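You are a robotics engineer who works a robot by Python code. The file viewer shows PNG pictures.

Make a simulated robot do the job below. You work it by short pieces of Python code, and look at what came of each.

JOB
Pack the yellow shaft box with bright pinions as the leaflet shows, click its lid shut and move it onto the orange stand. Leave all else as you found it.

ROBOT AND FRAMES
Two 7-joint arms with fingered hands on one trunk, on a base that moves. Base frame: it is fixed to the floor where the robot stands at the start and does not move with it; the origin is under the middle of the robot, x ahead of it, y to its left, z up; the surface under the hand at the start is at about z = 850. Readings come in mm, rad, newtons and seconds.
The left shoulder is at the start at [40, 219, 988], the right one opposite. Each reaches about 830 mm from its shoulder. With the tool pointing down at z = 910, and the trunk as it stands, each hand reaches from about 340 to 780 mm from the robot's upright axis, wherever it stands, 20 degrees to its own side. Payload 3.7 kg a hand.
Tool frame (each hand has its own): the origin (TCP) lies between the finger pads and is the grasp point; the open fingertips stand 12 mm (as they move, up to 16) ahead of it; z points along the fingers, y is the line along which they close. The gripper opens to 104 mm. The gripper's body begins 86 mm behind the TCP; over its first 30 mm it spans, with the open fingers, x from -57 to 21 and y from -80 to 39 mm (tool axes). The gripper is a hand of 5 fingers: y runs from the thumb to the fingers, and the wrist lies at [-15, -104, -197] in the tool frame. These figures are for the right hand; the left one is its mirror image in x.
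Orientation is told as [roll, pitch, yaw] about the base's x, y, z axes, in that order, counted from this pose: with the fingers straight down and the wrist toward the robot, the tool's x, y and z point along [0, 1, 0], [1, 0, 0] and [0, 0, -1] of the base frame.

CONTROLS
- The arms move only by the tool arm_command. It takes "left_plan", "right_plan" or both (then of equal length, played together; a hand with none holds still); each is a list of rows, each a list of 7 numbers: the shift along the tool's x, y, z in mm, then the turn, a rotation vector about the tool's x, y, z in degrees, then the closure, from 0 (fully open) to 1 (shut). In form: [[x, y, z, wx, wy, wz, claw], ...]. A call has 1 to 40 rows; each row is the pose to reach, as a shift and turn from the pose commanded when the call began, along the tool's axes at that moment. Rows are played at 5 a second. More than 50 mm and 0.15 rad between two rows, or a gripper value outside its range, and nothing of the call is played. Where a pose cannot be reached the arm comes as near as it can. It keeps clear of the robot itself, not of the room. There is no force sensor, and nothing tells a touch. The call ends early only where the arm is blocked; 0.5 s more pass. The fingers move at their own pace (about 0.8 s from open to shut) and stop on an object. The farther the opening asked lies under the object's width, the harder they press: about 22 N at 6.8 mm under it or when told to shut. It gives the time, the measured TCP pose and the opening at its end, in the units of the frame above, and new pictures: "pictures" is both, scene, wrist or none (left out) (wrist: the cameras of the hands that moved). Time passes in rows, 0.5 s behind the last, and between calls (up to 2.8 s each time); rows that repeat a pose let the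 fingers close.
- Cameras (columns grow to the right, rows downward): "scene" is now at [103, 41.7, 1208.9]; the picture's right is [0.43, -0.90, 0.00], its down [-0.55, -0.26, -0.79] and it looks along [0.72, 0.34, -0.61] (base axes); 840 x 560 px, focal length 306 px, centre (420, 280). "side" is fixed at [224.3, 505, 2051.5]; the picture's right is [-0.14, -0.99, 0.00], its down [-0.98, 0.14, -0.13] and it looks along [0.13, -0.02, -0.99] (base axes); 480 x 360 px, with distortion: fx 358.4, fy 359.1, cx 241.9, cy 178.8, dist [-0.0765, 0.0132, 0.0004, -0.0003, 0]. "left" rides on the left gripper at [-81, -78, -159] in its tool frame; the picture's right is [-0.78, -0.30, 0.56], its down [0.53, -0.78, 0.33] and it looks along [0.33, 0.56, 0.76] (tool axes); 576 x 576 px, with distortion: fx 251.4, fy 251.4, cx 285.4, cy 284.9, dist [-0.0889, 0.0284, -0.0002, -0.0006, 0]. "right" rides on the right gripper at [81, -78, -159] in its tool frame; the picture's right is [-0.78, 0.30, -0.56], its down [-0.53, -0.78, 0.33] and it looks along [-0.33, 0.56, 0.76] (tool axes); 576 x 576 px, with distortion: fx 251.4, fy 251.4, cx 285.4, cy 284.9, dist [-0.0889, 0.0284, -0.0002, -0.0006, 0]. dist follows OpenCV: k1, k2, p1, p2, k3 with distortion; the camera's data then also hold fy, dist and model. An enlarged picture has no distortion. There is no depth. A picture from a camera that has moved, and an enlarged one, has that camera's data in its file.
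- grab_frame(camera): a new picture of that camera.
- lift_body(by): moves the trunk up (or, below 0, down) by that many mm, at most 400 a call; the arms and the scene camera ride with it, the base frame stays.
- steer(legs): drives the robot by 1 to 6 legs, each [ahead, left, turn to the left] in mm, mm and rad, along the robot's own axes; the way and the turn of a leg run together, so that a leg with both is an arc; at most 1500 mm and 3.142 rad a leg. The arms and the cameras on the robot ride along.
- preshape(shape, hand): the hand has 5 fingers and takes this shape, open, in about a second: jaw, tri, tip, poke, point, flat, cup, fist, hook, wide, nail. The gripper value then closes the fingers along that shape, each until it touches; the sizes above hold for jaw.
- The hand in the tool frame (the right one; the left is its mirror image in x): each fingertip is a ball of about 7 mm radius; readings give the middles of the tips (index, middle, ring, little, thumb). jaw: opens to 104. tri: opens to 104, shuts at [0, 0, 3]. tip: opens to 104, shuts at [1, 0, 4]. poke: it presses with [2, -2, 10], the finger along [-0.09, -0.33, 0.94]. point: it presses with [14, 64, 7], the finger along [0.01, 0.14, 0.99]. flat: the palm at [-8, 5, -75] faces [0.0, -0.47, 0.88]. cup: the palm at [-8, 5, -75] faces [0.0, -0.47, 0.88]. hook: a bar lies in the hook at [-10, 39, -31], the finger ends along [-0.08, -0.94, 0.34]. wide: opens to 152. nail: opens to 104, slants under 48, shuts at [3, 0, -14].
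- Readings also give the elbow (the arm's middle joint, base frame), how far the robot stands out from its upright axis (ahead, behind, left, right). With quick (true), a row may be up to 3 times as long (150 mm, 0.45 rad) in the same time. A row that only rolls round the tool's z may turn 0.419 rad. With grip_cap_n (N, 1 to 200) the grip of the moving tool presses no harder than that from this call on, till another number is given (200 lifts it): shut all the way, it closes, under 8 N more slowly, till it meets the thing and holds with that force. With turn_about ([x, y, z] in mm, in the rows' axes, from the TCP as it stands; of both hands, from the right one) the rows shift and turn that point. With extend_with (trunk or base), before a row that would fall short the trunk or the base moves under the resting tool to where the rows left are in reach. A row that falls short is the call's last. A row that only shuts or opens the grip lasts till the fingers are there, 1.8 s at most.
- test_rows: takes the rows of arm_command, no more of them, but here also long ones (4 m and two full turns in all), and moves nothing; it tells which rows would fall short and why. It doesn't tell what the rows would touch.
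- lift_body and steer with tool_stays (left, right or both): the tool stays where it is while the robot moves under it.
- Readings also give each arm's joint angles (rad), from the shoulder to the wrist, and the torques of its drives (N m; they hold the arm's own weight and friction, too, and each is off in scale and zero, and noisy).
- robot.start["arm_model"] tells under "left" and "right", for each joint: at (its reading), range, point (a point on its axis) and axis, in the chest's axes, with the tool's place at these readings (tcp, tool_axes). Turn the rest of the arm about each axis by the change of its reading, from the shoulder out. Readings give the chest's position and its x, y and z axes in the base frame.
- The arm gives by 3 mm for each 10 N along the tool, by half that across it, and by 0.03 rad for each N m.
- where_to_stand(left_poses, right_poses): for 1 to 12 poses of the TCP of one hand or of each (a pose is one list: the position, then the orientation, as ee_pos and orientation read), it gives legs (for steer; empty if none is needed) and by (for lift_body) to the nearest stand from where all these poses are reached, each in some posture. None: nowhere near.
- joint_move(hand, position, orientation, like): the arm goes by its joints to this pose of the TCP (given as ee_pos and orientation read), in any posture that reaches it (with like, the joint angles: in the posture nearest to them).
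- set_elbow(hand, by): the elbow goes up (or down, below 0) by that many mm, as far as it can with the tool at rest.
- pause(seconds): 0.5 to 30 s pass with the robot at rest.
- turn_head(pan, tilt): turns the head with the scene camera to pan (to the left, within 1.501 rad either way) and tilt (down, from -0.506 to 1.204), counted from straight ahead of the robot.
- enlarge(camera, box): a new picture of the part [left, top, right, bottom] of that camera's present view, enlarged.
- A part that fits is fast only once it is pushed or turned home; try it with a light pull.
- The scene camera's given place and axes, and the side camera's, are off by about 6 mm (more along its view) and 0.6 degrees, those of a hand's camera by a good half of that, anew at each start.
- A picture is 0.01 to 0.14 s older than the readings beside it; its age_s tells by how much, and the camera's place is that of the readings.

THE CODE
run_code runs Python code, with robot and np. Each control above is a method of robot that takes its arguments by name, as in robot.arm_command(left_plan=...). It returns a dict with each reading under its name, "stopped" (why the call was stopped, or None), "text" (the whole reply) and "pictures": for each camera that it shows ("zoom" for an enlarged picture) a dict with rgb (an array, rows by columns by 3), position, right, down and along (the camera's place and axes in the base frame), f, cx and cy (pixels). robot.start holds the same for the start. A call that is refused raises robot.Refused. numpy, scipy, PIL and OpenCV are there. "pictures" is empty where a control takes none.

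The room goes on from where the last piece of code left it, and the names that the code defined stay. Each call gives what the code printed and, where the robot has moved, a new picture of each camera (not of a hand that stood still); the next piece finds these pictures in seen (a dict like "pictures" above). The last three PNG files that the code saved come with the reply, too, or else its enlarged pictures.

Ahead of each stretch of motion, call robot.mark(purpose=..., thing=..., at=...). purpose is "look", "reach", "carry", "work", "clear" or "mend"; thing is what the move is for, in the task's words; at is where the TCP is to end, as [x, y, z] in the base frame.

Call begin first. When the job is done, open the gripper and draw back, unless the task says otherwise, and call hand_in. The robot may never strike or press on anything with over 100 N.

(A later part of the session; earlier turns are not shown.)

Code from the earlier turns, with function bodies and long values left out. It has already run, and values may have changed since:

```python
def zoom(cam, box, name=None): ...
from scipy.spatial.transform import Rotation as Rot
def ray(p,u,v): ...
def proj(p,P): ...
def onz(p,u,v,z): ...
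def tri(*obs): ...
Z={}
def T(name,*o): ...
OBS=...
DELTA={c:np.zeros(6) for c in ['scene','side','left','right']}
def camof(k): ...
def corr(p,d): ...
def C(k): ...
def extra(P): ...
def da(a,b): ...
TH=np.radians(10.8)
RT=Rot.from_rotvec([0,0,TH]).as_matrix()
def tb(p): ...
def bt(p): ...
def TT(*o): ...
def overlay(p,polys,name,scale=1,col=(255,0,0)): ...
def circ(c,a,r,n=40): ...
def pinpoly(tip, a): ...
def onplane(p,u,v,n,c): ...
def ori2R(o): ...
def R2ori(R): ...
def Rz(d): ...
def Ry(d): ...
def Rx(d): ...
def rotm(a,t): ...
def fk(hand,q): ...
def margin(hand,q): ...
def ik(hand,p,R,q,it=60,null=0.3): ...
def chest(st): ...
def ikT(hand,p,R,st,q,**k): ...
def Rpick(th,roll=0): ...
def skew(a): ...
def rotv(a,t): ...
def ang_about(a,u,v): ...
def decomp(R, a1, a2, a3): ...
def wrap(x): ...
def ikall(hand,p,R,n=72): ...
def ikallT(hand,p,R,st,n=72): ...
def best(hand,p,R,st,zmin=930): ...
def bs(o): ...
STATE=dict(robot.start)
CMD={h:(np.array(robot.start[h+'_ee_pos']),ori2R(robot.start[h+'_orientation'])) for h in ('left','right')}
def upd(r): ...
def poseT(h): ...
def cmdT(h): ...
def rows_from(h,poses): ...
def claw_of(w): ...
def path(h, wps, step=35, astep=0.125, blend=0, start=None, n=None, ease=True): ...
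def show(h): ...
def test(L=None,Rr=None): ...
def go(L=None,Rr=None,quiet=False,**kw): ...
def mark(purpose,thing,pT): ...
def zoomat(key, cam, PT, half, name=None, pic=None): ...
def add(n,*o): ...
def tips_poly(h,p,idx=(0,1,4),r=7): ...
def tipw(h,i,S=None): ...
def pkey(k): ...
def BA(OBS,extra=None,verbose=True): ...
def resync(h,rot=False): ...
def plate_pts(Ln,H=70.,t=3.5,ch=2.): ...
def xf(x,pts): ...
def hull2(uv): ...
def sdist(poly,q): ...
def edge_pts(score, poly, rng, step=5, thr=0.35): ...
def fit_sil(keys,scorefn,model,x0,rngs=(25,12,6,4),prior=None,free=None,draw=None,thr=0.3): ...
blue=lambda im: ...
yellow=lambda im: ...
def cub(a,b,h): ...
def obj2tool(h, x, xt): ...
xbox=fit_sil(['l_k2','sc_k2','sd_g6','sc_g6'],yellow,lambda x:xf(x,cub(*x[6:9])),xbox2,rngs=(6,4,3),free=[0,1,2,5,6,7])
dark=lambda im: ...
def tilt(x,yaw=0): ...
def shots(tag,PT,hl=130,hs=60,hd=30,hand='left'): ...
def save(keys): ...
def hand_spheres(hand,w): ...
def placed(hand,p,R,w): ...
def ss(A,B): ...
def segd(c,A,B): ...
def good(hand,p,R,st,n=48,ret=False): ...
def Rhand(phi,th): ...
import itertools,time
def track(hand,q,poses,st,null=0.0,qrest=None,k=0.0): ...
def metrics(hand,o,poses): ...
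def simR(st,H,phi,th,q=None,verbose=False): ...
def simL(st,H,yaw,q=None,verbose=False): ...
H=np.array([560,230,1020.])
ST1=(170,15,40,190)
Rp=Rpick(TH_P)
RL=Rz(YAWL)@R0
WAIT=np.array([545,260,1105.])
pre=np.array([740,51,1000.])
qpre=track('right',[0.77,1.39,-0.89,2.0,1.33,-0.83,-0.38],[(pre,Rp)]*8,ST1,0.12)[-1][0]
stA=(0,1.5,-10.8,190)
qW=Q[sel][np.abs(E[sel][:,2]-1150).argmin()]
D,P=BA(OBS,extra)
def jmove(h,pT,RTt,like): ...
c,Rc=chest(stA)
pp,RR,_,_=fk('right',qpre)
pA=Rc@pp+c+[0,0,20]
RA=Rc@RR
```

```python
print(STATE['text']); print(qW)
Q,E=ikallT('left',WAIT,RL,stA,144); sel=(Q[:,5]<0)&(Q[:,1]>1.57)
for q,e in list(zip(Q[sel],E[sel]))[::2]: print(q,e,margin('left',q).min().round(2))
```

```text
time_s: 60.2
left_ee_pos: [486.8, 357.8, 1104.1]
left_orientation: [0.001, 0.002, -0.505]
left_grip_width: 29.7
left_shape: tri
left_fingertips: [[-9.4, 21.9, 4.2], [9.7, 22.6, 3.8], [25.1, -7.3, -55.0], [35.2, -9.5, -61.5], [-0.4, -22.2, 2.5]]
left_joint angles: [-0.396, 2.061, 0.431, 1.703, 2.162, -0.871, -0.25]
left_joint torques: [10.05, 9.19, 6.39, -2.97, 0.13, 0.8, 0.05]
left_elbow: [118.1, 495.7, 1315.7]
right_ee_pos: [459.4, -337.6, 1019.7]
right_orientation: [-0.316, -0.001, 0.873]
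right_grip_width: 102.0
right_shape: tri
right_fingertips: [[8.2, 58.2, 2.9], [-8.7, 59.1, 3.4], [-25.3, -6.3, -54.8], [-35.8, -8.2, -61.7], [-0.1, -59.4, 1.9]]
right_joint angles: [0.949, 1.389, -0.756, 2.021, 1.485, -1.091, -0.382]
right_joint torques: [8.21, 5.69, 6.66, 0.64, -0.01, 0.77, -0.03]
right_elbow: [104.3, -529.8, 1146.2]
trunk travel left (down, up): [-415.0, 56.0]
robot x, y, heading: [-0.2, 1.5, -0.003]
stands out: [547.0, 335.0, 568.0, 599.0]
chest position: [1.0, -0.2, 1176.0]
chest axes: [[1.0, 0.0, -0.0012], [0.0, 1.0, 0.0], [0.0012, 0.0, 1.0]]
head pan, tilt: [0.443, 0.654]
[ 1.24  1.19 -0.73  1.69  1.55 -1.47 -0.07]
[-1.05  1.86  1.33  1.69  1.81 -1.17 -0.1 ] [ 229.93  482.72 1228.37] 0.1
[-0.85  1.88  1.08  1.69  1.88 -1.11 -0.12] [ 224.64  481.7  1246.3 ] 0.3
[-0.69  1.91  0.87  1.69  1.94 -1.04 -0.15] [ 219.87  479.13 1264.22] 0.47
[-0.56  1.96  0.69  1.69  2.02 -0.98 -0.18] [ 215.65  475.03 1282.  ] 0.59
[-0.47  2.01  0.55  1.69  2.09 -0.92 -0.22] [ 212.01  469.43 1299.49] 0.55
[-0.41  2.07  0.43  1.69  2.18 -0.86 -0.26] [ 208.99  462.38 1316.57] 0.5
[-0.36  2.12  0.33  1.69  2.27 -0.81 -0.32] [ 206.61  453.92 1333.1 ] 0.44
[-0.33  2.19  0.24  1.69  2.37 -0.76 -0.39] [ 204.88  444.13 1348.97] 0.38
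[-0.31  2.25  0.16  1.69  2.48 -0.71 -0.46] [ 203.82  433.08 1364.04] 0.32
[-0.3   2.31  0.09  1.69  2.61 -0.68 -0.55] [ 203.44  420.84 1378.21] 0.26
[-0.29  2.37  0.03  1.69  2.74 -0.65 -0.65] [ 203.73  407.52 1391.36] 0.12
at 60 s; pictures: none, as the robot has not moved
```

```python
def jpath(hand,qa,qb,st):
    c,Rc=chest(st); Pp=[];cf=999;low=9999; sx=-1 if hand=='left' else 1
    for t in np.linspace(0,1,21):
        pp,RR,pts,_=fk(hand,qa*(1-t)+qb*t); cf=min(cf,segd(pp+RR@[87*sx,-88,-173],pts[5:6],pts[4:5])[0]-72); Pp.append(Rc@pp+c)
        A=placed(hand,Rc@pp+c,Rc@RR,30); low=min(low,(A[:,2]-A[:,3]).min())
    Pp=np.array(Pp); dev=segd(Pp,np.broadcast_to(Pp[0],Pp.shape),np.broadcast_to(Pp[-1]+1e-3,Pp.shape)).max()
    return np.array([min(Pp[0,2],Pp[-1,2])-Pp[:,2].min(),dev,cf,low])
qn=np.array(STATE['left_joint angles'])
print('earlier',jpath('left',np.array([-0.702,1.768,1.056,1.274,2.377,-1.817,-1.297]),qW,stA))
for st in (stA,ST1):
    print(st)
    Q,E=ikallT('left',WAIT,RL,st); sel=(Q[:,5]<0)&(Q[:,1]<1.57)&(Q[:,0]>0.3)&(Q[:,2]<0.3)
    for q,e in zip(Q[sel],E[sel]): print(q,e,margin('left',q).min().round(2),jpath('left',qn,q,st))
```

```text
earlier [  36.72   78.35  -45.42 1055.12]
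(0, 1.5, -10.8, 190)
[ 0.95  0.72  0.02  1.69  1.08 -1.99 -0.2 ] [ 320.    375.07 1055.51] 0.01 [  37.12  130.01   29.24 1055.36]
[ 0.95  0.78 -0.04  1.69  1.15 -1.93 -0.17] [ 312.49  390.41 1063.19] 0.07 [  35.44  126.     30.46 1057.09]
[ 0.95  0.85 -0.11  1.69  1.21 -1.87 -0.14] [ 304.83  404.89 1072.26] 0.14 [  33.74  122.46   31.45 1058.81]
[ 0.97  0.91 -0.18  1.69  1.27 -1.81 -0.12] [ 297.08  418.4  1082.64] 0.2 [  32.08  119.41   32.24 1060.47]
[ 0.99  0.97 -0.26  1.69  1.33 -1.74 -0.1 ] [ 289.29  430.85 1094.26] 0.27 [  30.53  116.89   32.86 1062.  ]
[ 1.03  1.03 -0.35  1.69  1.39 -1.67 -0.09] [ 281.53  442.13 1107.02] 0.33 [  29.17  115.1    33.32 1063.31]
[ 1.08  1.09 -0.45  1.69  1.44 -1.61 -0.08] [ 273.86  452.17 1120.84] 0.4 [  28.12  114.06   33.65 1064.29]
[ 1.15  1.14 -0.58  1.69  1.5  -1.54 -0.07] [ 266.33  460.88 1135.6 ] 0.47 [  27.55  113.9    33.87 1064.76]
[ 1.24  1.19 -0.73  1.69  1.55 -1.47 -0.07] [ 259.    468.21 1151.19] 0.53 [  27.68  114.8    34.01 1064.5 ]
[ 1.37  1.24 -0.91  1.69  1.61 -1.4  -0.07] [ 251.92  474.08 1167.5 ] 0.6 [  28.82  116.82   34.08 1063.17]
[ 1.55  1.27 -1.13  1.69  1.67 -1.34 -0.07] [ 245.16  478.47 1184.4 ] 0.67 [  31.3   119.74   34.11 1060.46]
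[ 1.75  1.29 -1.39  1.69  1.72 -1.27 -0.08] [ 238.75  481.33 1201.76] 0.74 [  35.27  123.38   34.12 1056.22]
[ 1.98  1.29 -1.67  1.69  1.78 -1.2  -0.09] [ 232.76  482.64 1219.45] 0.8 [  40.74  126.46   34.13 1050.35]
[ 2.2   1.28 -1.94  1.69  1.84 -1.14 -0.11] [ 227.22  482.4  1237.33] 0.63 [  47.05  127.42   34.13 1043.71]
[ 2.38  1.25 -2.17  1.69  1.91 -1.07 -0.13] [ 222.19  480.6  1255.27] 0.39 [  53.13  127.11   34.13 1037.26]
[ 2.52  1.21 -2.37  1.69  1.98 -1.01 -0.16] [ 217.68  477.27 1273.14] 0.2 [  59.41  124.39   34.13 1030.69]
[ 2.63  1.16 -2.53  1.69  2.05 -0.95 -0.2 ] [ 213.75  472.41 1290.79] 0.04 [  65.03  121.23   34.13 1024.79]
(170, 15, 40, 190)
[ 1.13 -0.1  -0.44  1.61  1.02 -1.98 -0.26] [ 310.49  364.07 1060.32] 0.02 [152.01 155.43  27.56 939.54]
[ 1.16 -0.05 -0.5   1.61  1.1  -1.93 -0.22] [ 303.62  379.13 1067.23] 0.08 [145.55 148.83  28.99 945.85]
[ 1.19  0.01 -0.56  1.61  1.16 -1.87 -0.19] [ 296.59  393.4  1075.49] 0.14 [139.11 142.2   30.2  952.12]
[ 1.22  0.06 -0.62  1.61  1.23 -1.81 -0.17] [ 289.46  406.8  1085.04] 0.2 [132.69 135.58  31.18 958.34]
[ 1.26  0.1  -0.69  1.61  1.29 -1.74 -0.15] [ 282.28  419.22 1095.8 ] 0.26 [126.32 129.    31.98 964.48]
[ 1.3   0.15 -0.76  1.61  1.35 -1.68 -0.13] [ 275.1   430.55 1107.7 ] 0.33 [120.01 122.5   32.61 970.54]
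[ 1.34  0.19 -0.83  1.61  1.41 -1.62 -0.12] [ 267.98  440.72 1120.63] 0.39 [113.77 116.12  33.09 976.5 ]
[ 1.39  0.23 -0.9   1.61  1.47 -1.55 -0.11] [ 260.98  449.65 1134.52] 0.46 [107.61 109.89  33.44 982.36]
[ 1.44  0.27 -0.98  1.61  1.52 -1.49 -0.11] [ 254.14  457.27 1149.24] 0.52 [101.53 104.1   33.69 988.11]
[ 1.49  0.3  -1.05  1.61  1.58 -1.42 -0.11] [ 247.51  463.51 1164.68] 0.59 [ 95.9   98.52  33.87 993.7 ]
[ 1.55  0.33 -1.14  1.61  1.64 -1.36 -0.11] [ 241.16  468.35 1180.74] 0.65 [ 90.7   93.17  33.98 998.55]
[ 1.61  0.35 -1.22  1.61  1.7  -1.29 -0.11] [ 235.12  471.73 1197.28] 0.72 [  85.63   88.09   34.05 1003.26]
[ 1.67  0.37 -1.3   1.61  1.76 -1.23 -0.13] [ 229.45  473.63 1214.18] 0.77 [  80.67   85.38   34.08 1007.83]
[ 1.74  0.38 -1.39  1.61  1.83 -1.16 -0.14] [ 224.18  474.04 1231.31] 0.78 [  75.82   83.1    34.1  1012.28]
[ 1.8   0.39 -1.48  1.61  1.89 -1.1  -0.16] [ 219.36  472.96 1248.55] 0.79 [  71.47   80.8    34.11 1016.63]
[ 1.87  0.39 -1.56  1.61  1.96 -1.04 -0.19] [ 215.02  470.39 1265.76] 0.79 [  67.73   78.44   34.11 1019.97]
[ 1.93  0.39 -1.65  1.61  2.04 -0.98 -0.22] [ 211.2   466.35 1282.8 ] 0.79 [  64.07   75.97   34.09 1023.24]
[ 2.    0.38 -1.74  1.61  2.12 -0.92 -0.26] [ 207.92  460.87 1299.56] 0.74 [  60.44   73.94   34.05 1026.46]
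[ 2.06  0.37 -1.83  1.61  2.21 -0.87 -0.31] [ 205.21  453.99 1315.89] 0.66 [  57.14   72.18   33.99 1029.71]
[ 2.12  0.35 -1.91  1.61  2.3  -0.82 -0.36] [ 203.09  445.78 1331.69] 0.56 [  54.57   70.22   33.89 1032.05]
[ 2.18  0.33 -1.99  1.61  2.4  -0.77 -0.42] [ 201.58  436.28 1346.82] 0.46 [  51.94   68.06   33.73 1034.3 ]
[ 2.24  0.3  -2.07  1.61  2.52 -0.73 -0.5 ] [ 200.69  425.57 1361.18] 0.35 [  49.18   65.69   33.49 1036.66]
[ 2.29  0.27 -2.15  1.61  2.64 -0.7  -0.58] [ 200.42  413.74 1374.65] 0.23 [  46.76   63.13   33.16 1039.19]
[ 2.34  0.24 -2.23  1.61  2.77 -0.67 -0.68] [ 200.78  400.87 1387.13] 0.1 [  44.99   60.44   32.7  1040.75]
at 60 s; pictures: none, as the robot has not moved
```

```python
mark('mend','left arm posture for the pinions',WAIT)
try:
    r=jmove('left',WAIT,RL,[1.37,1.24,-0.91,1.69,1.61,-1.4,-0.07])
except robot.Refused as e: print('refused',e)
```

```text
left at [ 545.13  259.75 1104.1 ] err [ 0.13 -0.25 -0.9 ] rot err [-0.15 -0.1   0.15] w 29.7 q [1.33, 1.23, -0.848, 1.707, 1.593, -1.422, -0.059] elbow [ 252.88  472.28 1160.5 ]
None 64.1
at 64 s; pictures: scene, side
```

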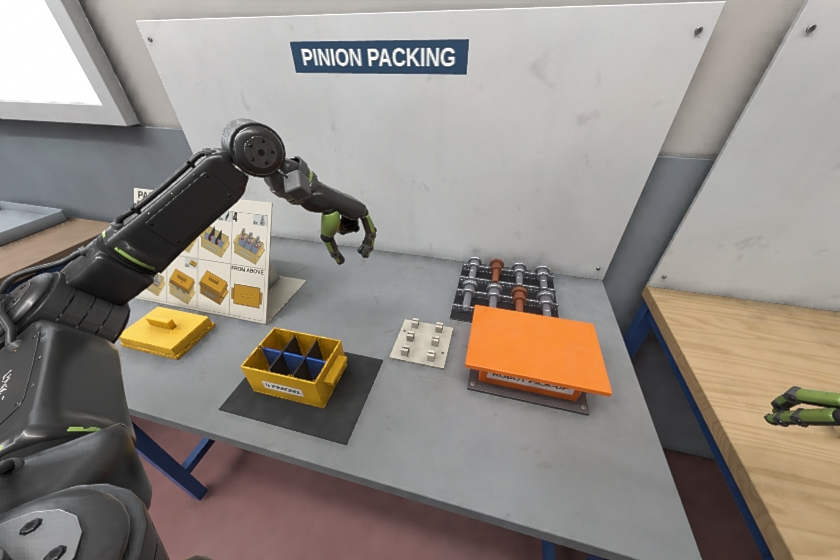

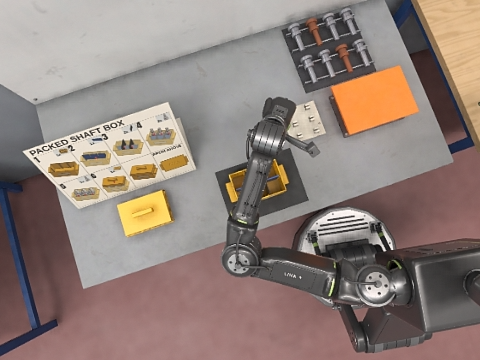

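```python
Z['l_e5']=zoom('left',[320,190,480,350],'a.png')
Z['l_e6']=zoom('left',[326,326,576,576],'b.png')
Z['sd_e5']=zoom('side',[205,140,315,230],'c.png')
```

```text
at 64 s; pictures: a.png, b.png, c.png
```

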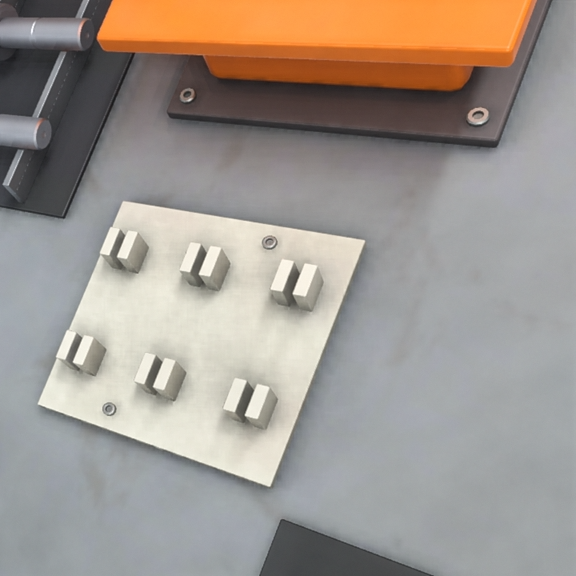

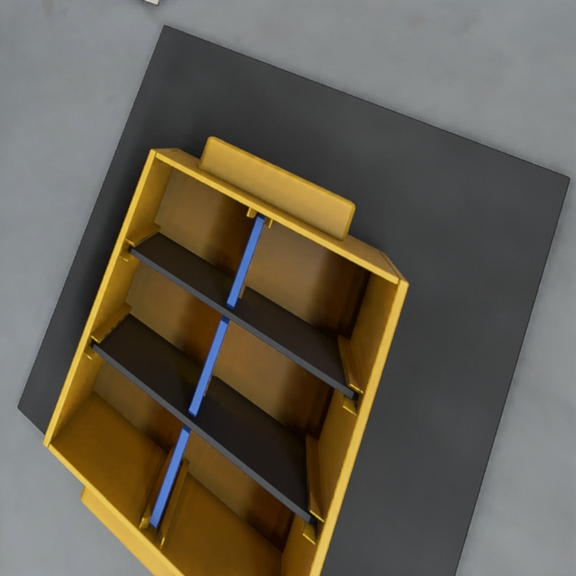

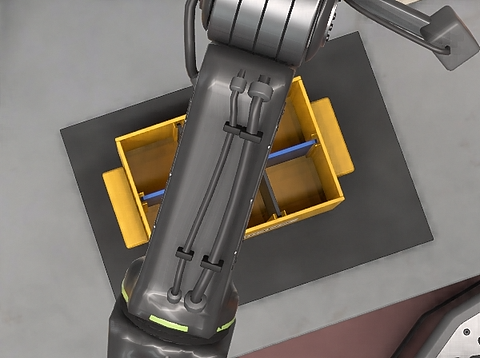

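```python
add('sscrN',('r_e3',63,69),('l_e5',478,116)); add('sscrNR',('r_e3',162,436)); add('stNR',('r_e3',232,400)); add('stFR',('r_e3',407,448)); add('stFL',('r_e3',322,86)); add('sscrF',('l_e5',187,95))
add('scrR',('l_e5',269,242)); add('scrL',('l_e5',109,408)); add('baseFR',('l_e5',123,201)); add('baseR',('l_e5',365,240)); add('baseL',('l_e5',271,486)); add('baseFL',('l_e5',38,404)); add('matFR',('l_e5',282,519),('l_e6',165,25)); add('matNR',('l_e6',570,179)); add('matFL',('l_e6',17,408))
add('p0',('l_e5',43,134)); add('p1',('l_e5',87,34))
D,P=BA(OBS,extra); DELTA.update(D)
for n in ['p0','p1','p2','p3','p4','p5','p6','p7','stFL','stNR','matFR','scrL','scrR','baseFR']: print(n,bt(P[n]))
xbox=fit_sil(['l_e6','sc_e1','sd_e5'],yellow,lambda x:xf(x,cub(*x[6:9])),xbox,rngs=(8,4,3),free=[0,1,2,5])
def leg_to(XT,YT,hT):
    x,y,h=STATE['robot x, y, heading']; t=tb([XT,YT,0])[:2]; th=np.radians(hT)+TH-h
    d=Rz(-np.degrees(h))[:2,:2]@(t-[x,y])
    if abs(th)>1e-6:
        V=np.array([[np.sin(th),-(1-np.cos(th))],[1-np.cos(th),np.sin(th)]])/th; d=np.linalg.solve(V,d)
    return [float(d[0]),float(d[1]),float(th)]
lg=leg_to(170,20,40); print(lg)
mark('reach','first bright pinion',pre)
r=upd(robot.steer(legs=[[v/2 for v in lg]],tool_stays='left')); print(r['text'])
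th=lg[2]/2; print('arc model',np.array([[np.sin(th),-(1-np.cos(th))],[1-np.cos(th),np.sin(th)]])/th@np.array(lg[:2])/2)
```

```text
scene [-0.77 -8.08 -0.58] [0.39, 0.21, 0.58]
side [ 2.61 -0.89  0.88] [0.05, -0.01, 0.2]
left [ 4.42  2.   -4.34] [0.01, 0.33, 0.4]
right [-0.57  2.89 -3.84] [-0.2, -0.1, 0.08]
rms 1.22627350449079 [('Lt1', 'l_f', [-2.0, 3.7]), ('stFL', 'l_pin', [-0.7, 4.2]), ('Rr0', 'r_stand', [-1.9, 2.5]), ('cNR', 'sd_k2', [4.5, -0.1])]
Li1 [-0.06 -0.65 -0.04]; Lm1 [ 0.55 -0.44 -0.02]; Lt1 [ 1.54 -1.26 -2.75]; Ri0 [0.22 0.24 0.08]; Rm0 [ 0.26 -0.11  0.27]; Rr0 [ 0.34 -0.06  0.36]; 
p0 [698.13  51.54 880.36]
p1 [698.59 -14.6  879.64]
p2 [697.47 -79.95 881.16]
p3 [ 700.14 -148.06  877.21]
p4 [824.    51.05 880.38]
p5 [822.63 -14.06 882.36]
p6 [824.33 -81.18 880.1 ]
p7 [ 823.59 -146.84  880.51]
stFL [649.71  28.17 939.3 ]
stNR [ 480.26 -219.59  938.65]
matFR [516.86 209.63 852.63]
scrL [609.62 187.94 857.45]
scrR [564.65  84.16 857.51]
baseFR [648.5   73.58 854.82]
fit [431.64 360.42 932.98   0.     0.    -0.01 104.13 155.52  80.05] n [95, 326, 18] med [0.34, 0.33, 0.63]
[174.83511335563605, -25.517943088811272, 0.8896272600131194]
time_s: 68.4
left_ee_pos: [484.7, 359.1, 1104.7]
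left_orientation: [-0.004, 0.001, -0.509]
left_grip_width: 29.7
left_shape: tri
left_fingertips: [[-9.4, 21.9, 4.2], [9.7, 22.6, 3.8], [25.1, -7.3, -55.0], [35.2, -9.5, -61.5], [-0.4, -22.2, 2.5]]
left_joint angles: [1.433, 0.74, -0.948, 1.667, 1.56, -1.461, -0.07]
left_joint torques: [14.95, 0.73, 6.18, 0.38, 0.05, 0.81, -0.01]
left_elbow: [162.2, 512.6, 1154.4]
right_ee_pos: [647.6, -99.0, 1020.8]
right_orientation: [-0.316, -0.002, 1.319]
right_grip_width: 102.0
right_shape: tri
right_fingertips: [[8.2, 58.2, 2.9], [-8.7, 59.1, 3.4], [-25.3, -6.3, -54.8], [-35.8, -8.2, -61.7], [-0.1, -59.4, 1.9]]
right_joint angles: [0.93, 1.391, -0.737, 2.025, 1.484, -1.091, -0.382]
right_joint torques: [8.27, 5.56, 6.94, 0.13, -0.09, 0.77, -0.03]
right_elbow: [411.4, -423.5, 1147.1]
trunk travel left (down, up): [-414.0, 57.0]
robot x, y, heading: [86.9, 5.2, 0.446]
stands out: [575.0, 334.0, 499.0, 600.0]
chest position: [90.3, 5.9, 1176.4]
chest axes: [[0.9009, 0.434, -0.0017], [-0.434, 0.9009, 0.0008], [0.0019, 0.0, 1.0]]
head pan, tilt: [0.443, 0.654]
arc model [87.35  6.78]
at 68 s; pictures: scene, right, side
```

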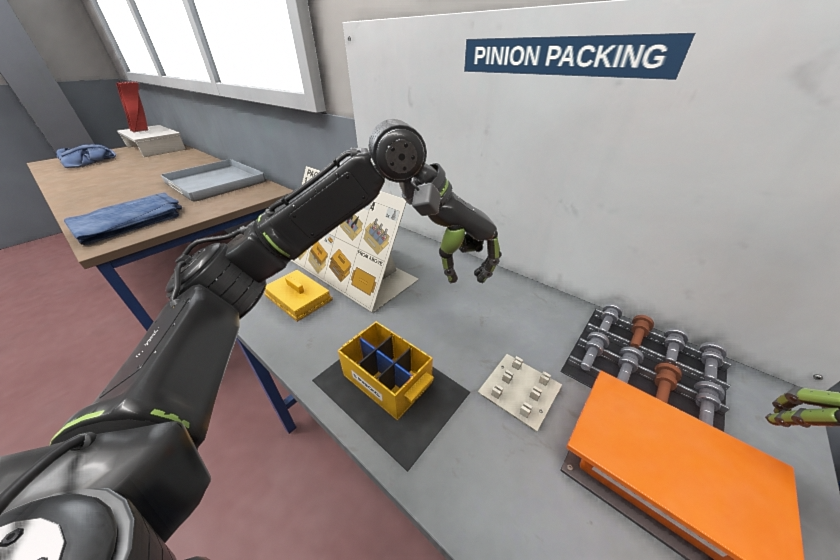

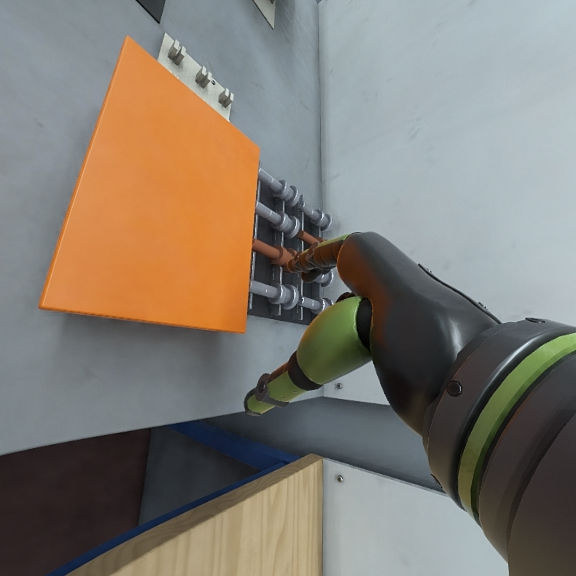

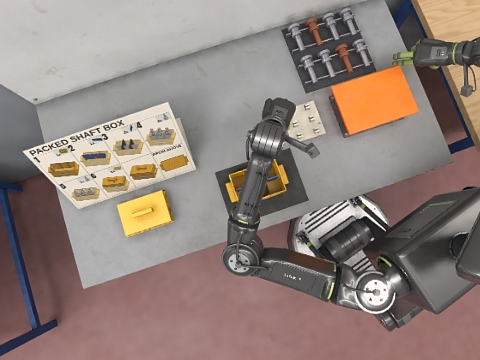

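```python
lg=leg_to(170,20,40); print(lg)
r=upd(robot.steer(legs=[lg],tool_stays='left')); print(r['stopped'],r['robot x, y, heading'],r['chest position'])
r=upd(robot.turn_head(pan=-0.2,tilt=0.8))
for h in CMD: resync(h,True); show(h)
def stand_now():
    x,y,h=STATE['robot x, y, heading']; c=bt(STATE['chest position']); return (c[0],c[1],np.degrees(h-TH),c[2]-987)
print(stand_now())
zoomat('r_f1','right',(740,30,880),90,'a.png')
zoomat('sc_f1','scene',(431,362,900),75,'b.png')
zoomat('sc_f2','scene',(600,60,880),90,'c.png');
```

```text
[89.35134109859773, -10.876555306721645, 0.4406272600131194]
None [164.8, 53.7, 0.889] [166.1, 53.9, 1178.0]
left at [ 542.92  263.64 1105.  ] err [0. 0. 0.] rot err [0. 0. 0.] w 29.7 q [1.482, 0.288, -1.04, 1.634, 1.566, -1.433, -0.08] elbow [ 249.03  470.27 1161.  ]
right at [ 739.41   60.93 1020.3 ] err [0. 0. 0.] rot err [0. 0. 0.] w 102.0 q [0.927, 1.389, -0.738, 2.026, 1.478, -1.087, -0.379] elbow [ 588.4  -311.78 1148.3 ]
(np.float64(173.55245137742435), np.float64(21.765032067211735), np.float64(40.02135642810402), np.float64(191.0))
at 74 s; pictures: scene, right, side, a.png, b.png, c.png
```

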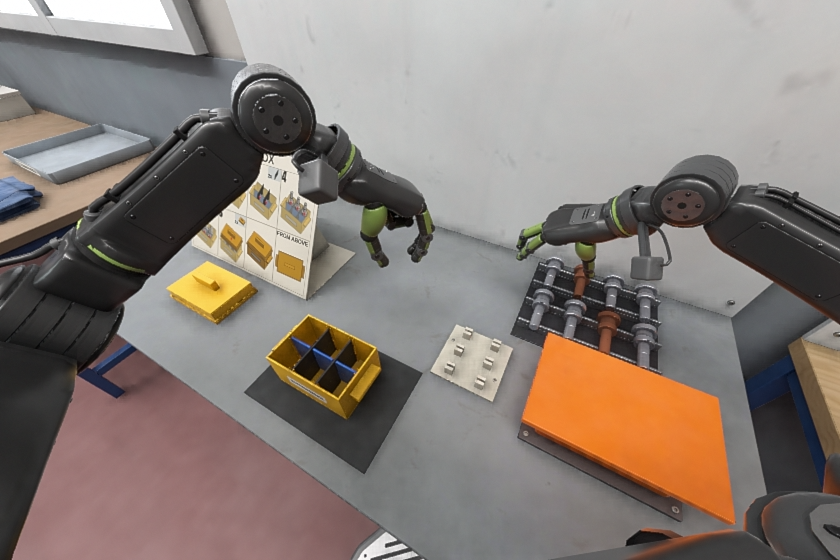

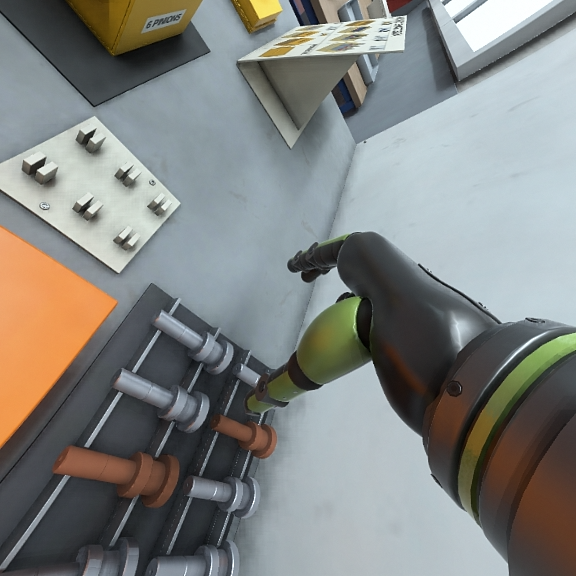

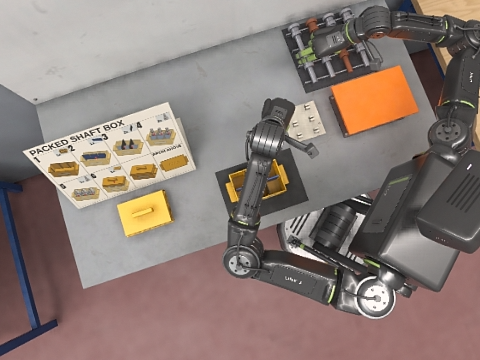

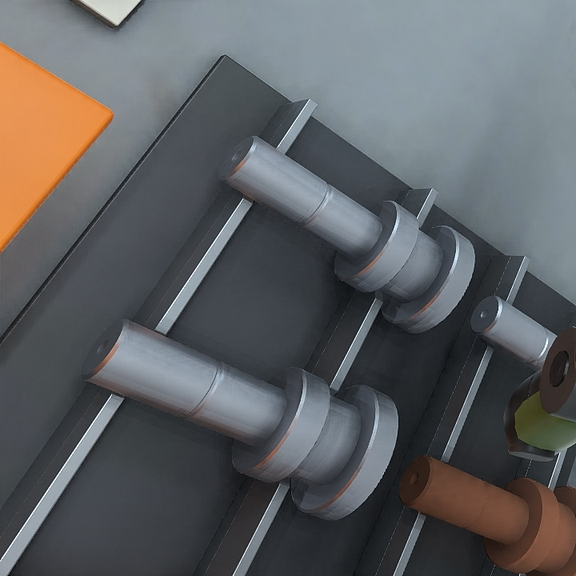

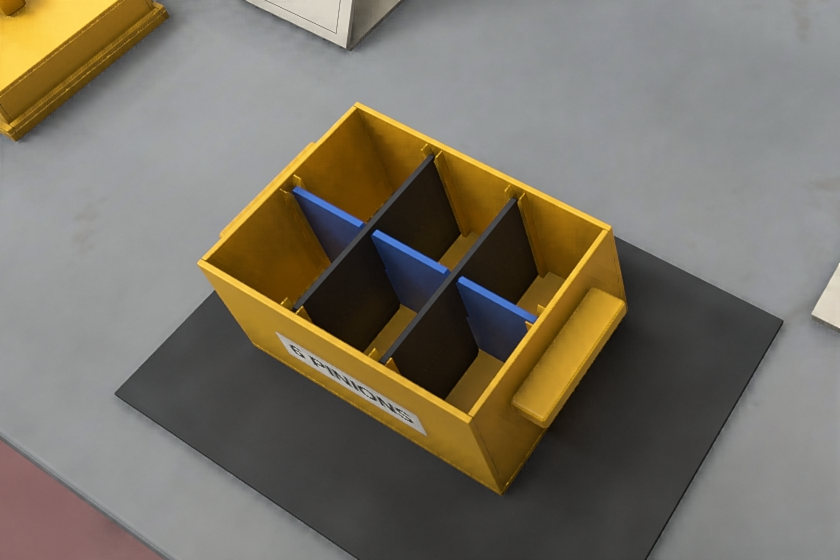

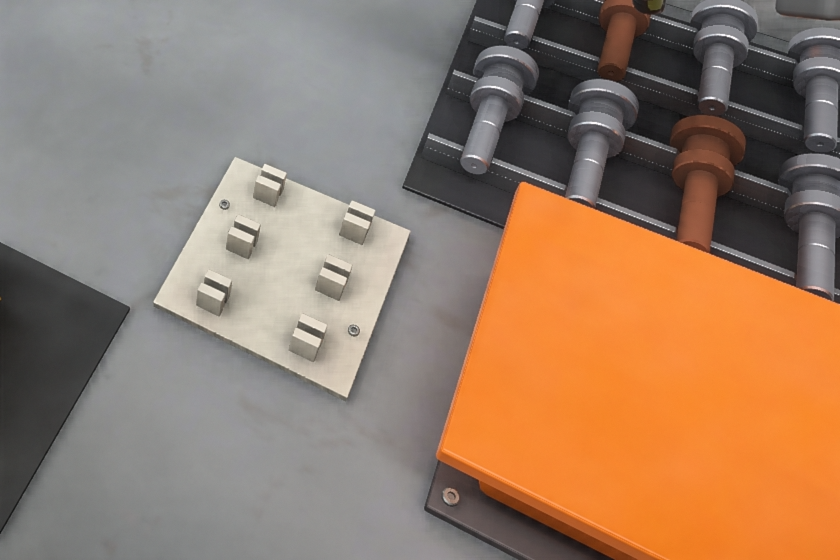

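```python
Z['r_f2']=zoom('right',[0,90,220,310],'a.png')
Z['l_f2']=zoom('left',[320,190,480,350],'b.png')
NEW=[('scrL','sc_f2',224,204),('scrR','sc_f2',353,330),('baseL','sc_f2',154,302),('baseR','sc_f2',346,397),('baseFL','sc_f2',235,157),('baseFR','sc_f2',410,231),('matFR','sc_f2',129,308),('sscrN','sc_f2',451,496),('p0','sc_f2',474,166),('p4','sc_f2',517,40),('p6','sc_f2',712,108),('p7','sc_f2',822,143),('stFL','sc_f2',521,182),('matNL','sc_f1',115,393),('matFR','sc_f1',783,321),
('p0','r_f1',236,157),('p1','r_f1',102,348),('p4','r_f1',485,314),('p5','r_f1',414,478),('baseFR','r_f1',116,25)]
for n,k,u,v in NEW: print(n,k,proj(C(k),P[n])[0]-(u,v), 'mm',bt(onz(C(k),u,v,P[n][2]))-bt(P[n]))
```

```text
scrL sc_f2 [ 0.73 -0.51] mm [-0.59  0.26  0.  ]
scrR sc_f2 [ 0.98 -0.32] mm [-0.47  0.45  0.  ]
baseL sc_f2 [-0.19  0.49] mm [0.34 0.04 0.  ]
baseR sc_f2 [0.81 0.26] mm [-0.07  0.46  0.  ]
baseFL sc_f2 [-0.16  0.09] mm [ 0.12 -0.06  0.  ]
baseFR sc_f2 [0.67 0.12] mm [-0.12  0.41  0.  ]
matFR sc_f2 [ 1.24 -0.48] mm [-0.63  0.52  0.  ]
sscrN sc_f2 [-0.34 -0.43] mm [-0.13 -0.21  0.  ]
p0 sc_f2 [-0.19 -0.62] mm [-0.44 -0.23  0.  ]
p4 sc_f2 [-0.58  1.1 ] mm [ 1.32 -0.13  0.  ]
p6 sc_f2 [ 0.35 -1.21] mm [-1.27  0.11  0.  ]
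p7 sc_f2 [-1.9   0.24] mm [ 0.81 -1.11  0.  ]
stFL sc_f2 [0.07 0.01] mm [-0.01  0.04  0.  ]
matNL sc_f1 [0.01 0.48] mm [0.16 0.2  0.  ]
matFR sc_f1 [ 0.53 -0.52] mm [-0.38  0.1   0.  ]
p0 r_f1 [0.63 3.99] mm [-0.94  1.    0.  ]
p1 r_f1 [1.15 6.79] mm [-1.39  1.44  0.  ]
p4 r_f1 [0.44 4.73] mm [-1.23  1.58  0.  ]
p5 r_f1 [3.26 4.8 ] mm [-2.35  1.02  0.  ]
baseFR r_f1 [0.96 7.77] mm [-1.79  2.01  0.  ]
at 74 s; pictures: a.png, b.png
```

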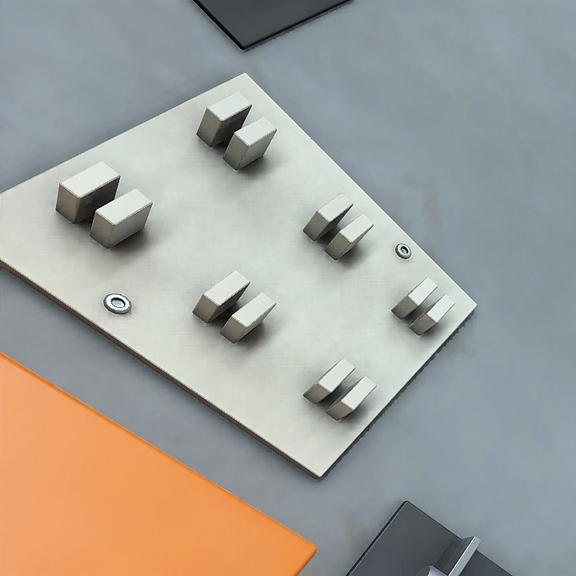

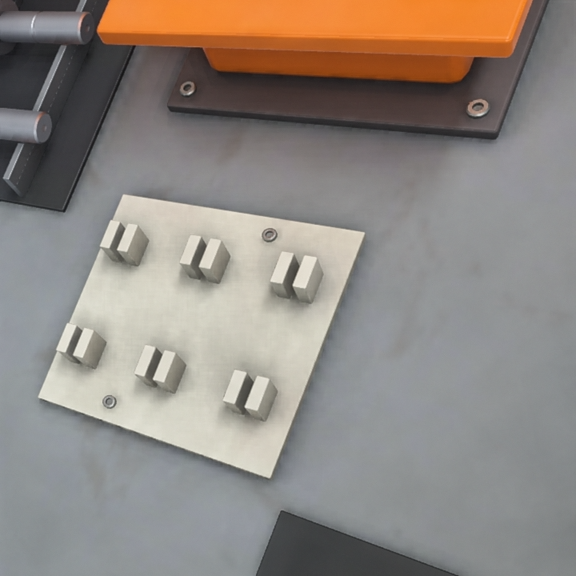

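```python
for n,k,u,v in NEW: add(n,(k,u,v))
add('scrR',('r_f2',117,302),('l_f2',269,234)); add('scrL',('r_f2',403,250),('l_f2',109,401)); add('baseL',('r_f2',246,73),('l_f2',269,478)); add('baseFL',('r_f2',477,305),('l_f2',39,397)); add('baseFR',('r_f2',321,476),('l_f2',123,195)); add('matFR',('r_f2',244,48),('l_f2',282,511)); add('baseR',('l_f2',365,232)); add('sscrN',('l_f2',478,107)); add('sscrF',('l_f2',188,88))
t0=time.time(); D,P=BA(OBS,extra); DELTA.update(D); print(time.time()-t0)
for n in ['p0','p1','p2','p3','p4','p5','p6','p7','stFL','stNR','matFR','scrL','scrR','baseFR']: print(n,bt(P[n]))
xbox=fit_sil(['l_e6','sc_e1','sd_e5','sc_f1'],yellow,lambda x:xf(x,cub(*x[6:9])),xbox,rngs=(8,4,3),free=[0,1,2,5])
```

```text
scene [-0.79 -7.91 -1.13] [0.39, 0.2, 0.57]
side [ 2.44 -1.05  0.07] [0.01, 0.0, 0.21]
left [ 4.54  2.32 -4.78] [0.0, 0.31, 0.41]
right [-0.41  3.56 -4.36] [-0.19, -0.11, 0.04]
rms 1.187003451195098 [('Li1', 'l_f', [-1.4, -3.2]), ('Lt1', 'l_f', [-1.9, 3.3]), ('baseFR', 'l_k5', [-3.5, 0.2]), ('stFL', 'l_pin', [-0.8, 4.2]), ('cNR', 'sd_k2', [4.3, -0.4])]
Li1 [-0.3  -0.59 -0.16]; Lm1 [ 0.3  -0.37 -0.09]; Lt1 [ 1.08 -1.26 -2.79]; Ri0 [0.12 0.13 0.05]; Rm0 [ 0.15 -0.22  0.24]; Rr0 [ 0.23 -0.18  0.33]; 
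20.64669966697693
p0 [697.78  51.51 880.29]
p1 [697.91 -14.49 879.99]
p2 [696.89 -79.94 881.31]
p3 [ 699.45 -147.91  877.67]
p4 [823.36  51.19 880.74]
p5 [821.98 -14.06 882.43]
p6 [823.65 -81.12 880.21]
p7 [ 823.72 -147.35  880.14]
stFL [649.23  28.17 939.38]
stNR [ 479.84 -219.72  938.72]
matFR [516.26 209.75 852.6 ]
scrL [608.74 187.94 857.84]
scrR [563.88  84.19 857.91]
baseFR [647.47  73.96 855.82]
fit [431.14 360.5  932.91   0.     0.     0.04 104.13 155.52  80.05] n [94, 322, 18, 212] med [0.52, 0.4, 0.73, 0.52]
at 74 s; pictures: none, as the robot has not moved
```

```python
PINS={'p0':(697.8,51.5),'p1':(697.9,-14.5),'p3':(698,-147.3),'p4':(823.5,51.3),'p6':(823.6,-81),'p7':(823.6,-147.3)}
ZP=880.3; GD=41.5
def gpos(k): return np.array([PINS[k][0]+GD,PINS[k][1],ZP+3.0])
g=gpos('p0'); mark('reach','first bright pinion',g)
Rr=path('right',[(g+[0,0,50],Rp,claw_of(36),30),(g,Rp,claw_of(34),14)],blend=0.8)
r=go(Rr=Rr,grip_cap_n=200); print(r['right_fingertips'],r['right_joint torques'])
tq0=np.array(r['right_joint torques'])
zoomat('r_g0','right',g,70,'a.png'); zoomat('sc_g0','scene',g,30,'b.png');
```

```text
right at [739.92  52.89 881.5 ] err [ 0.62  1.39 -1.8 ] rot err [ 0.   -0.16  0.27] w 34.5 q [0.642, 1.389, -0.892, 1.981, 1.26, -0.702, -0.382] elbow [ 582.02 -322.27 1129.6 ]
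[[9.3, 24.2, 3.5], [-8.8, 23.8, 4.8], [-25.3, -6.3, -54.8], [-35.8, -8.2, -61.7], [-1.1, -24.3, 2.3]] [8.43, 7.99, 7.07, 1.98, -0.09, 0.66, 0.02]
at 77 s; pictures: scene, right, side, a.png, b.png
```

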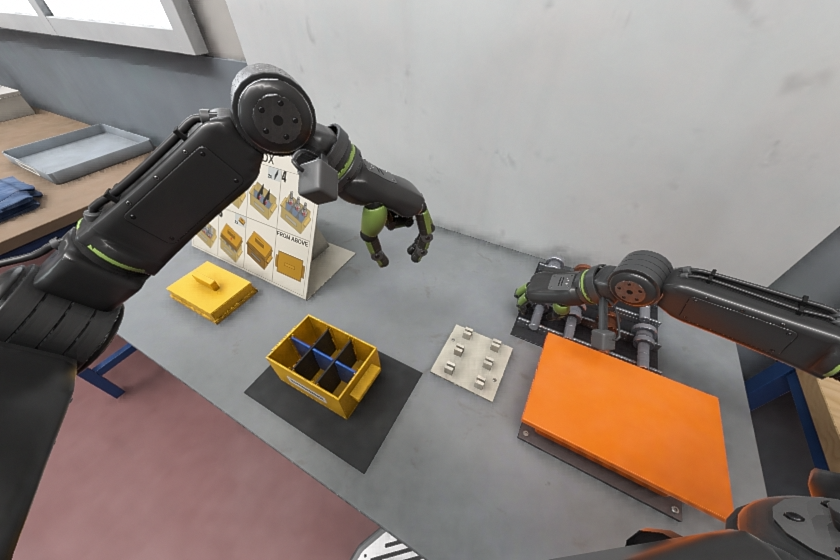

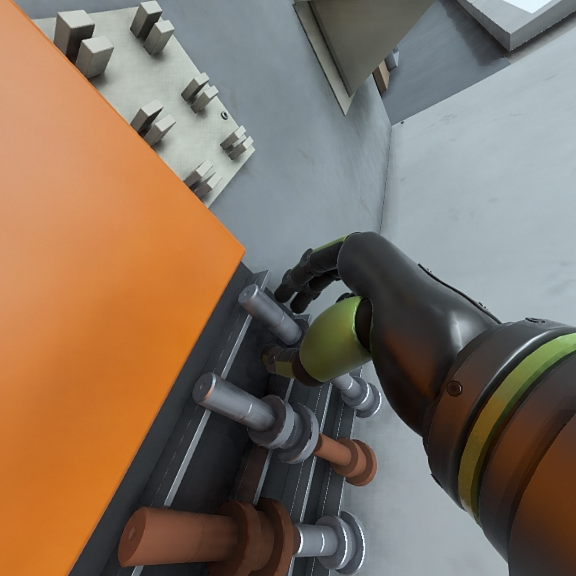

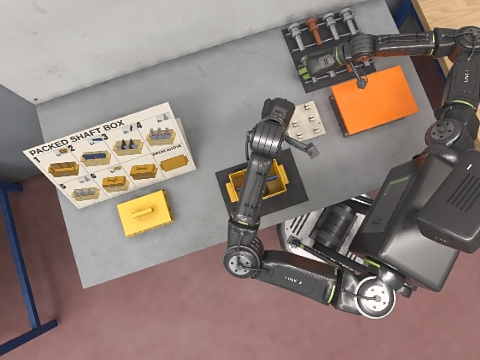

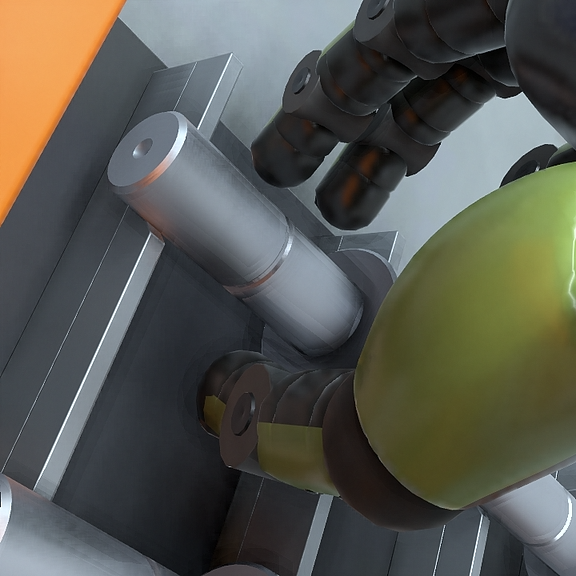

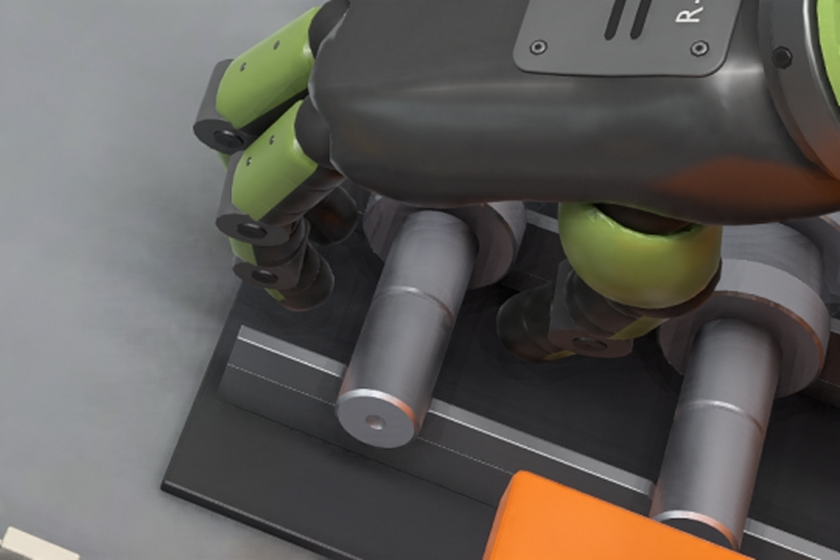

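```python
print('tip',TT(('r_g0',143,148),('sc_g0',374,422)),'index',TT(('r_g0',283,158),('sc_g0',305,282)),bt(tipw('right',0)),'thumb',TT(('r_g0',236,390),('sc_g0',533,325)),bt(tipw('right',4)))
resync('right')
Rr=[(g,Rp,claw_of(24)),(g,Rp,1.0)]
r=go(Rr=Rr); print(r['right_fingertips'])
mark('carry','first bright pinion',H)
Rr=path('right',[(g+[0,0,15],Rp,1,8),(g+[0,0,45],Rp,1,18)])
r=go(Rr=Rr); print(r['right_fingertips'],np.array(r['right_joint torques'])-tq0)
zoomat('r_g1','right',g+[0,0,45],70,'a.png'); zoomat('sc_g1b','scene',g+[0,0,45],30,'b.png'); zoomat('l_g1b','left',g+[0,0,45],48,'c.png');
```

```text
tip (array([696.12,  51.87, 882.81]), array([0.64, 0.64])) index (array([729.7 ,  74.92, 879.79]), array([0.3, 0.3])) [732.06  77.05 875.28] thumb (array([735.86,  27.2 , 884.56]), array([0.58, 0.58])) [741.79  28.6  879.66]
right at [738.4   51.35 885.1 ] err [-0.9  -0.15  1.8 ] rot err [ 0.17  0.01 -0.13] w 12.2 q [0.641, 1.398, -0.89, 1.99, 1.258, -0.7, -0.37] elbow [ 583.79 -324.74 1131.3 ]
[[7.6, 14.1, 3.7], [-7.7, 13.6, 4.1], [-25.2, -7.7, -61.0], [-35.5, -8.3, -67.3], [-0.7, -12.7, 2.1]]
right at [738.43  50.43 930.2 ] err [-0.87 -1.07  1.9 ] rot err [ 0.06  0.01 -0.13] w 5.0 q [0.709, 1.435, -0.829, 2.033, 1.347, -0.806, -0.375] elbow [ 577.76 -325.93 1144.9 ]
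[[8.7, 5.5, 3.0], [-8.8, 5.8, 0.7], [-24.5, -4.2, -64.5], [-37.4, -5.8, -70.5], [0.6, 0.0, -0.6]] [-1.1  -0.67 -0.67 -0.87  0.09  0.05 -0.05]
at 80 s; pictures: scene, right, side, a.png, b.png, c.png
```

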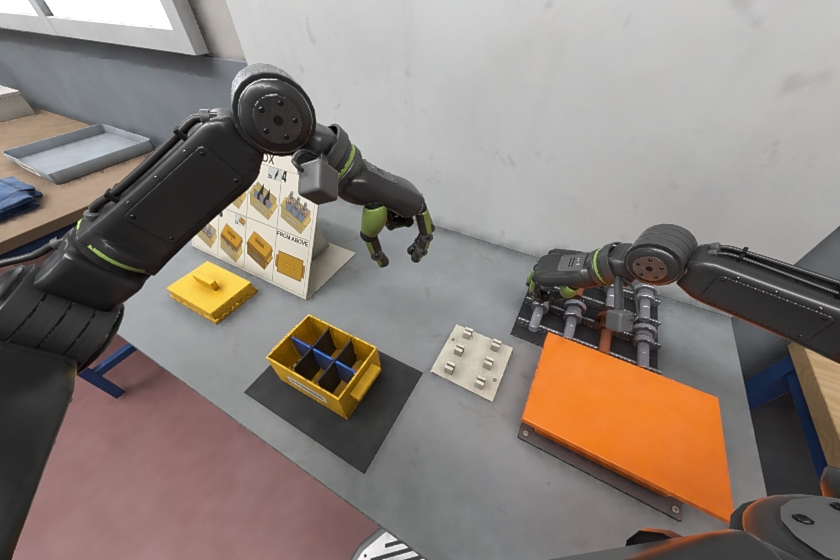

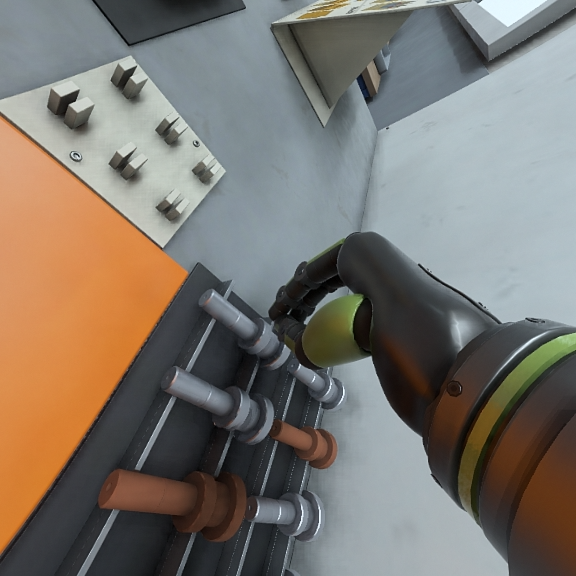

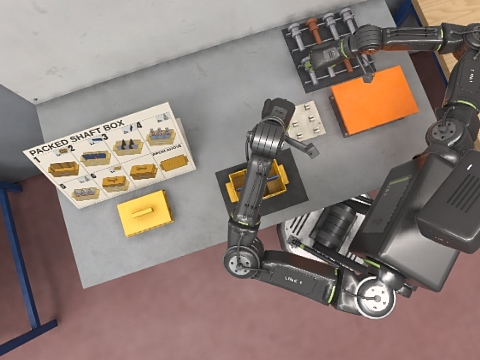

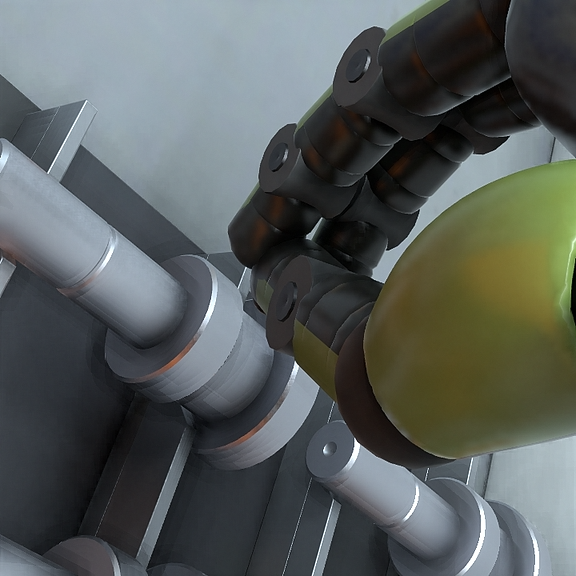

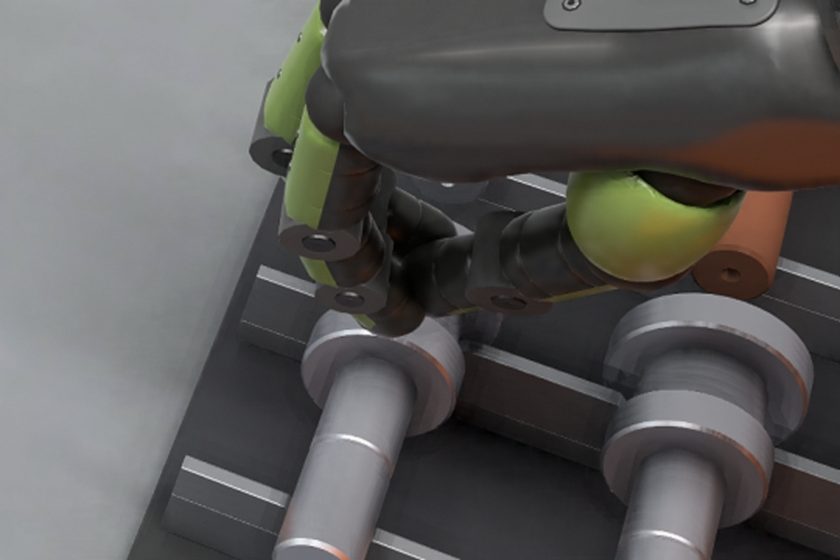

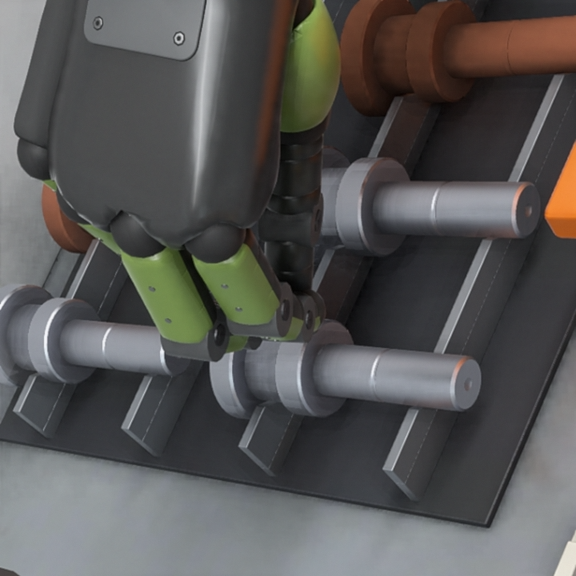

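```python
Z['r_g2']=zoom('right',[85,270,345,530],'a.png')
Z['r_g3']=zoom('right',[30,20,270,260],'b.png')
c=C('r_g2')
for n in ['p0','p1','p2','p4','p5','p6']: print(n,proj(c,P[n])[0])
c=C('r_g3')
for n in ['scrR','scrL','baseL','baseFL','baseFR','matFR']: print(n,proj(c,P[n])[0])
print('p0 now',TT(('l_g1b',468,385),('r_g0',143,148)),'p1',proj(C('l_g1b'),P['p1']),proj(C('l_g1b'),P['p0']))
c=C('r_g0'); pos,Rr_=tb([739.92,52.89,881.5]),RT@Rot.from_rotvec(np.radians([0,-.16,.27])).as_matrix()@Rp
pl=[circ(pos+Rr_@t,pos+Rr_@t-c['position'],7) for t in np.array([[9.3,24.2,3.5],[-8.8,23.8,4.8],[-1.1,-24.3,2.3]])]
PROF=[(0,8.2),(1,9),(32,9),(60,9),(60,17),(70,17),(87,21.3),(97,21.3)]
overlay(c,pl+pinpoly(P['p0'],tb([-1,0,0])),'c.png',1.5)
```

```text
p0 [286.92  66.74]
p1 [193.95 231.65]
p2 [ 49.79 484.77]
p4 [461.45 202.15]
p5 [423.49 338.09]
p6 [367.68 527.72]
scrR [112.71 326.28]
scrL [405.08 306.39]
baseL [240.06  86.55]
baseFL [473.96 373.69]
baseFR [330.09 548.23]
matFR [236.93  58.79]
p0 now (array([694.15,  51.77, 881.86]), array([2.8, 2.8])) p1 [[527.18 211.56]] [[452.98 382.9 ]]
at 80 s; pictures: a.png, b.png, c.png
```

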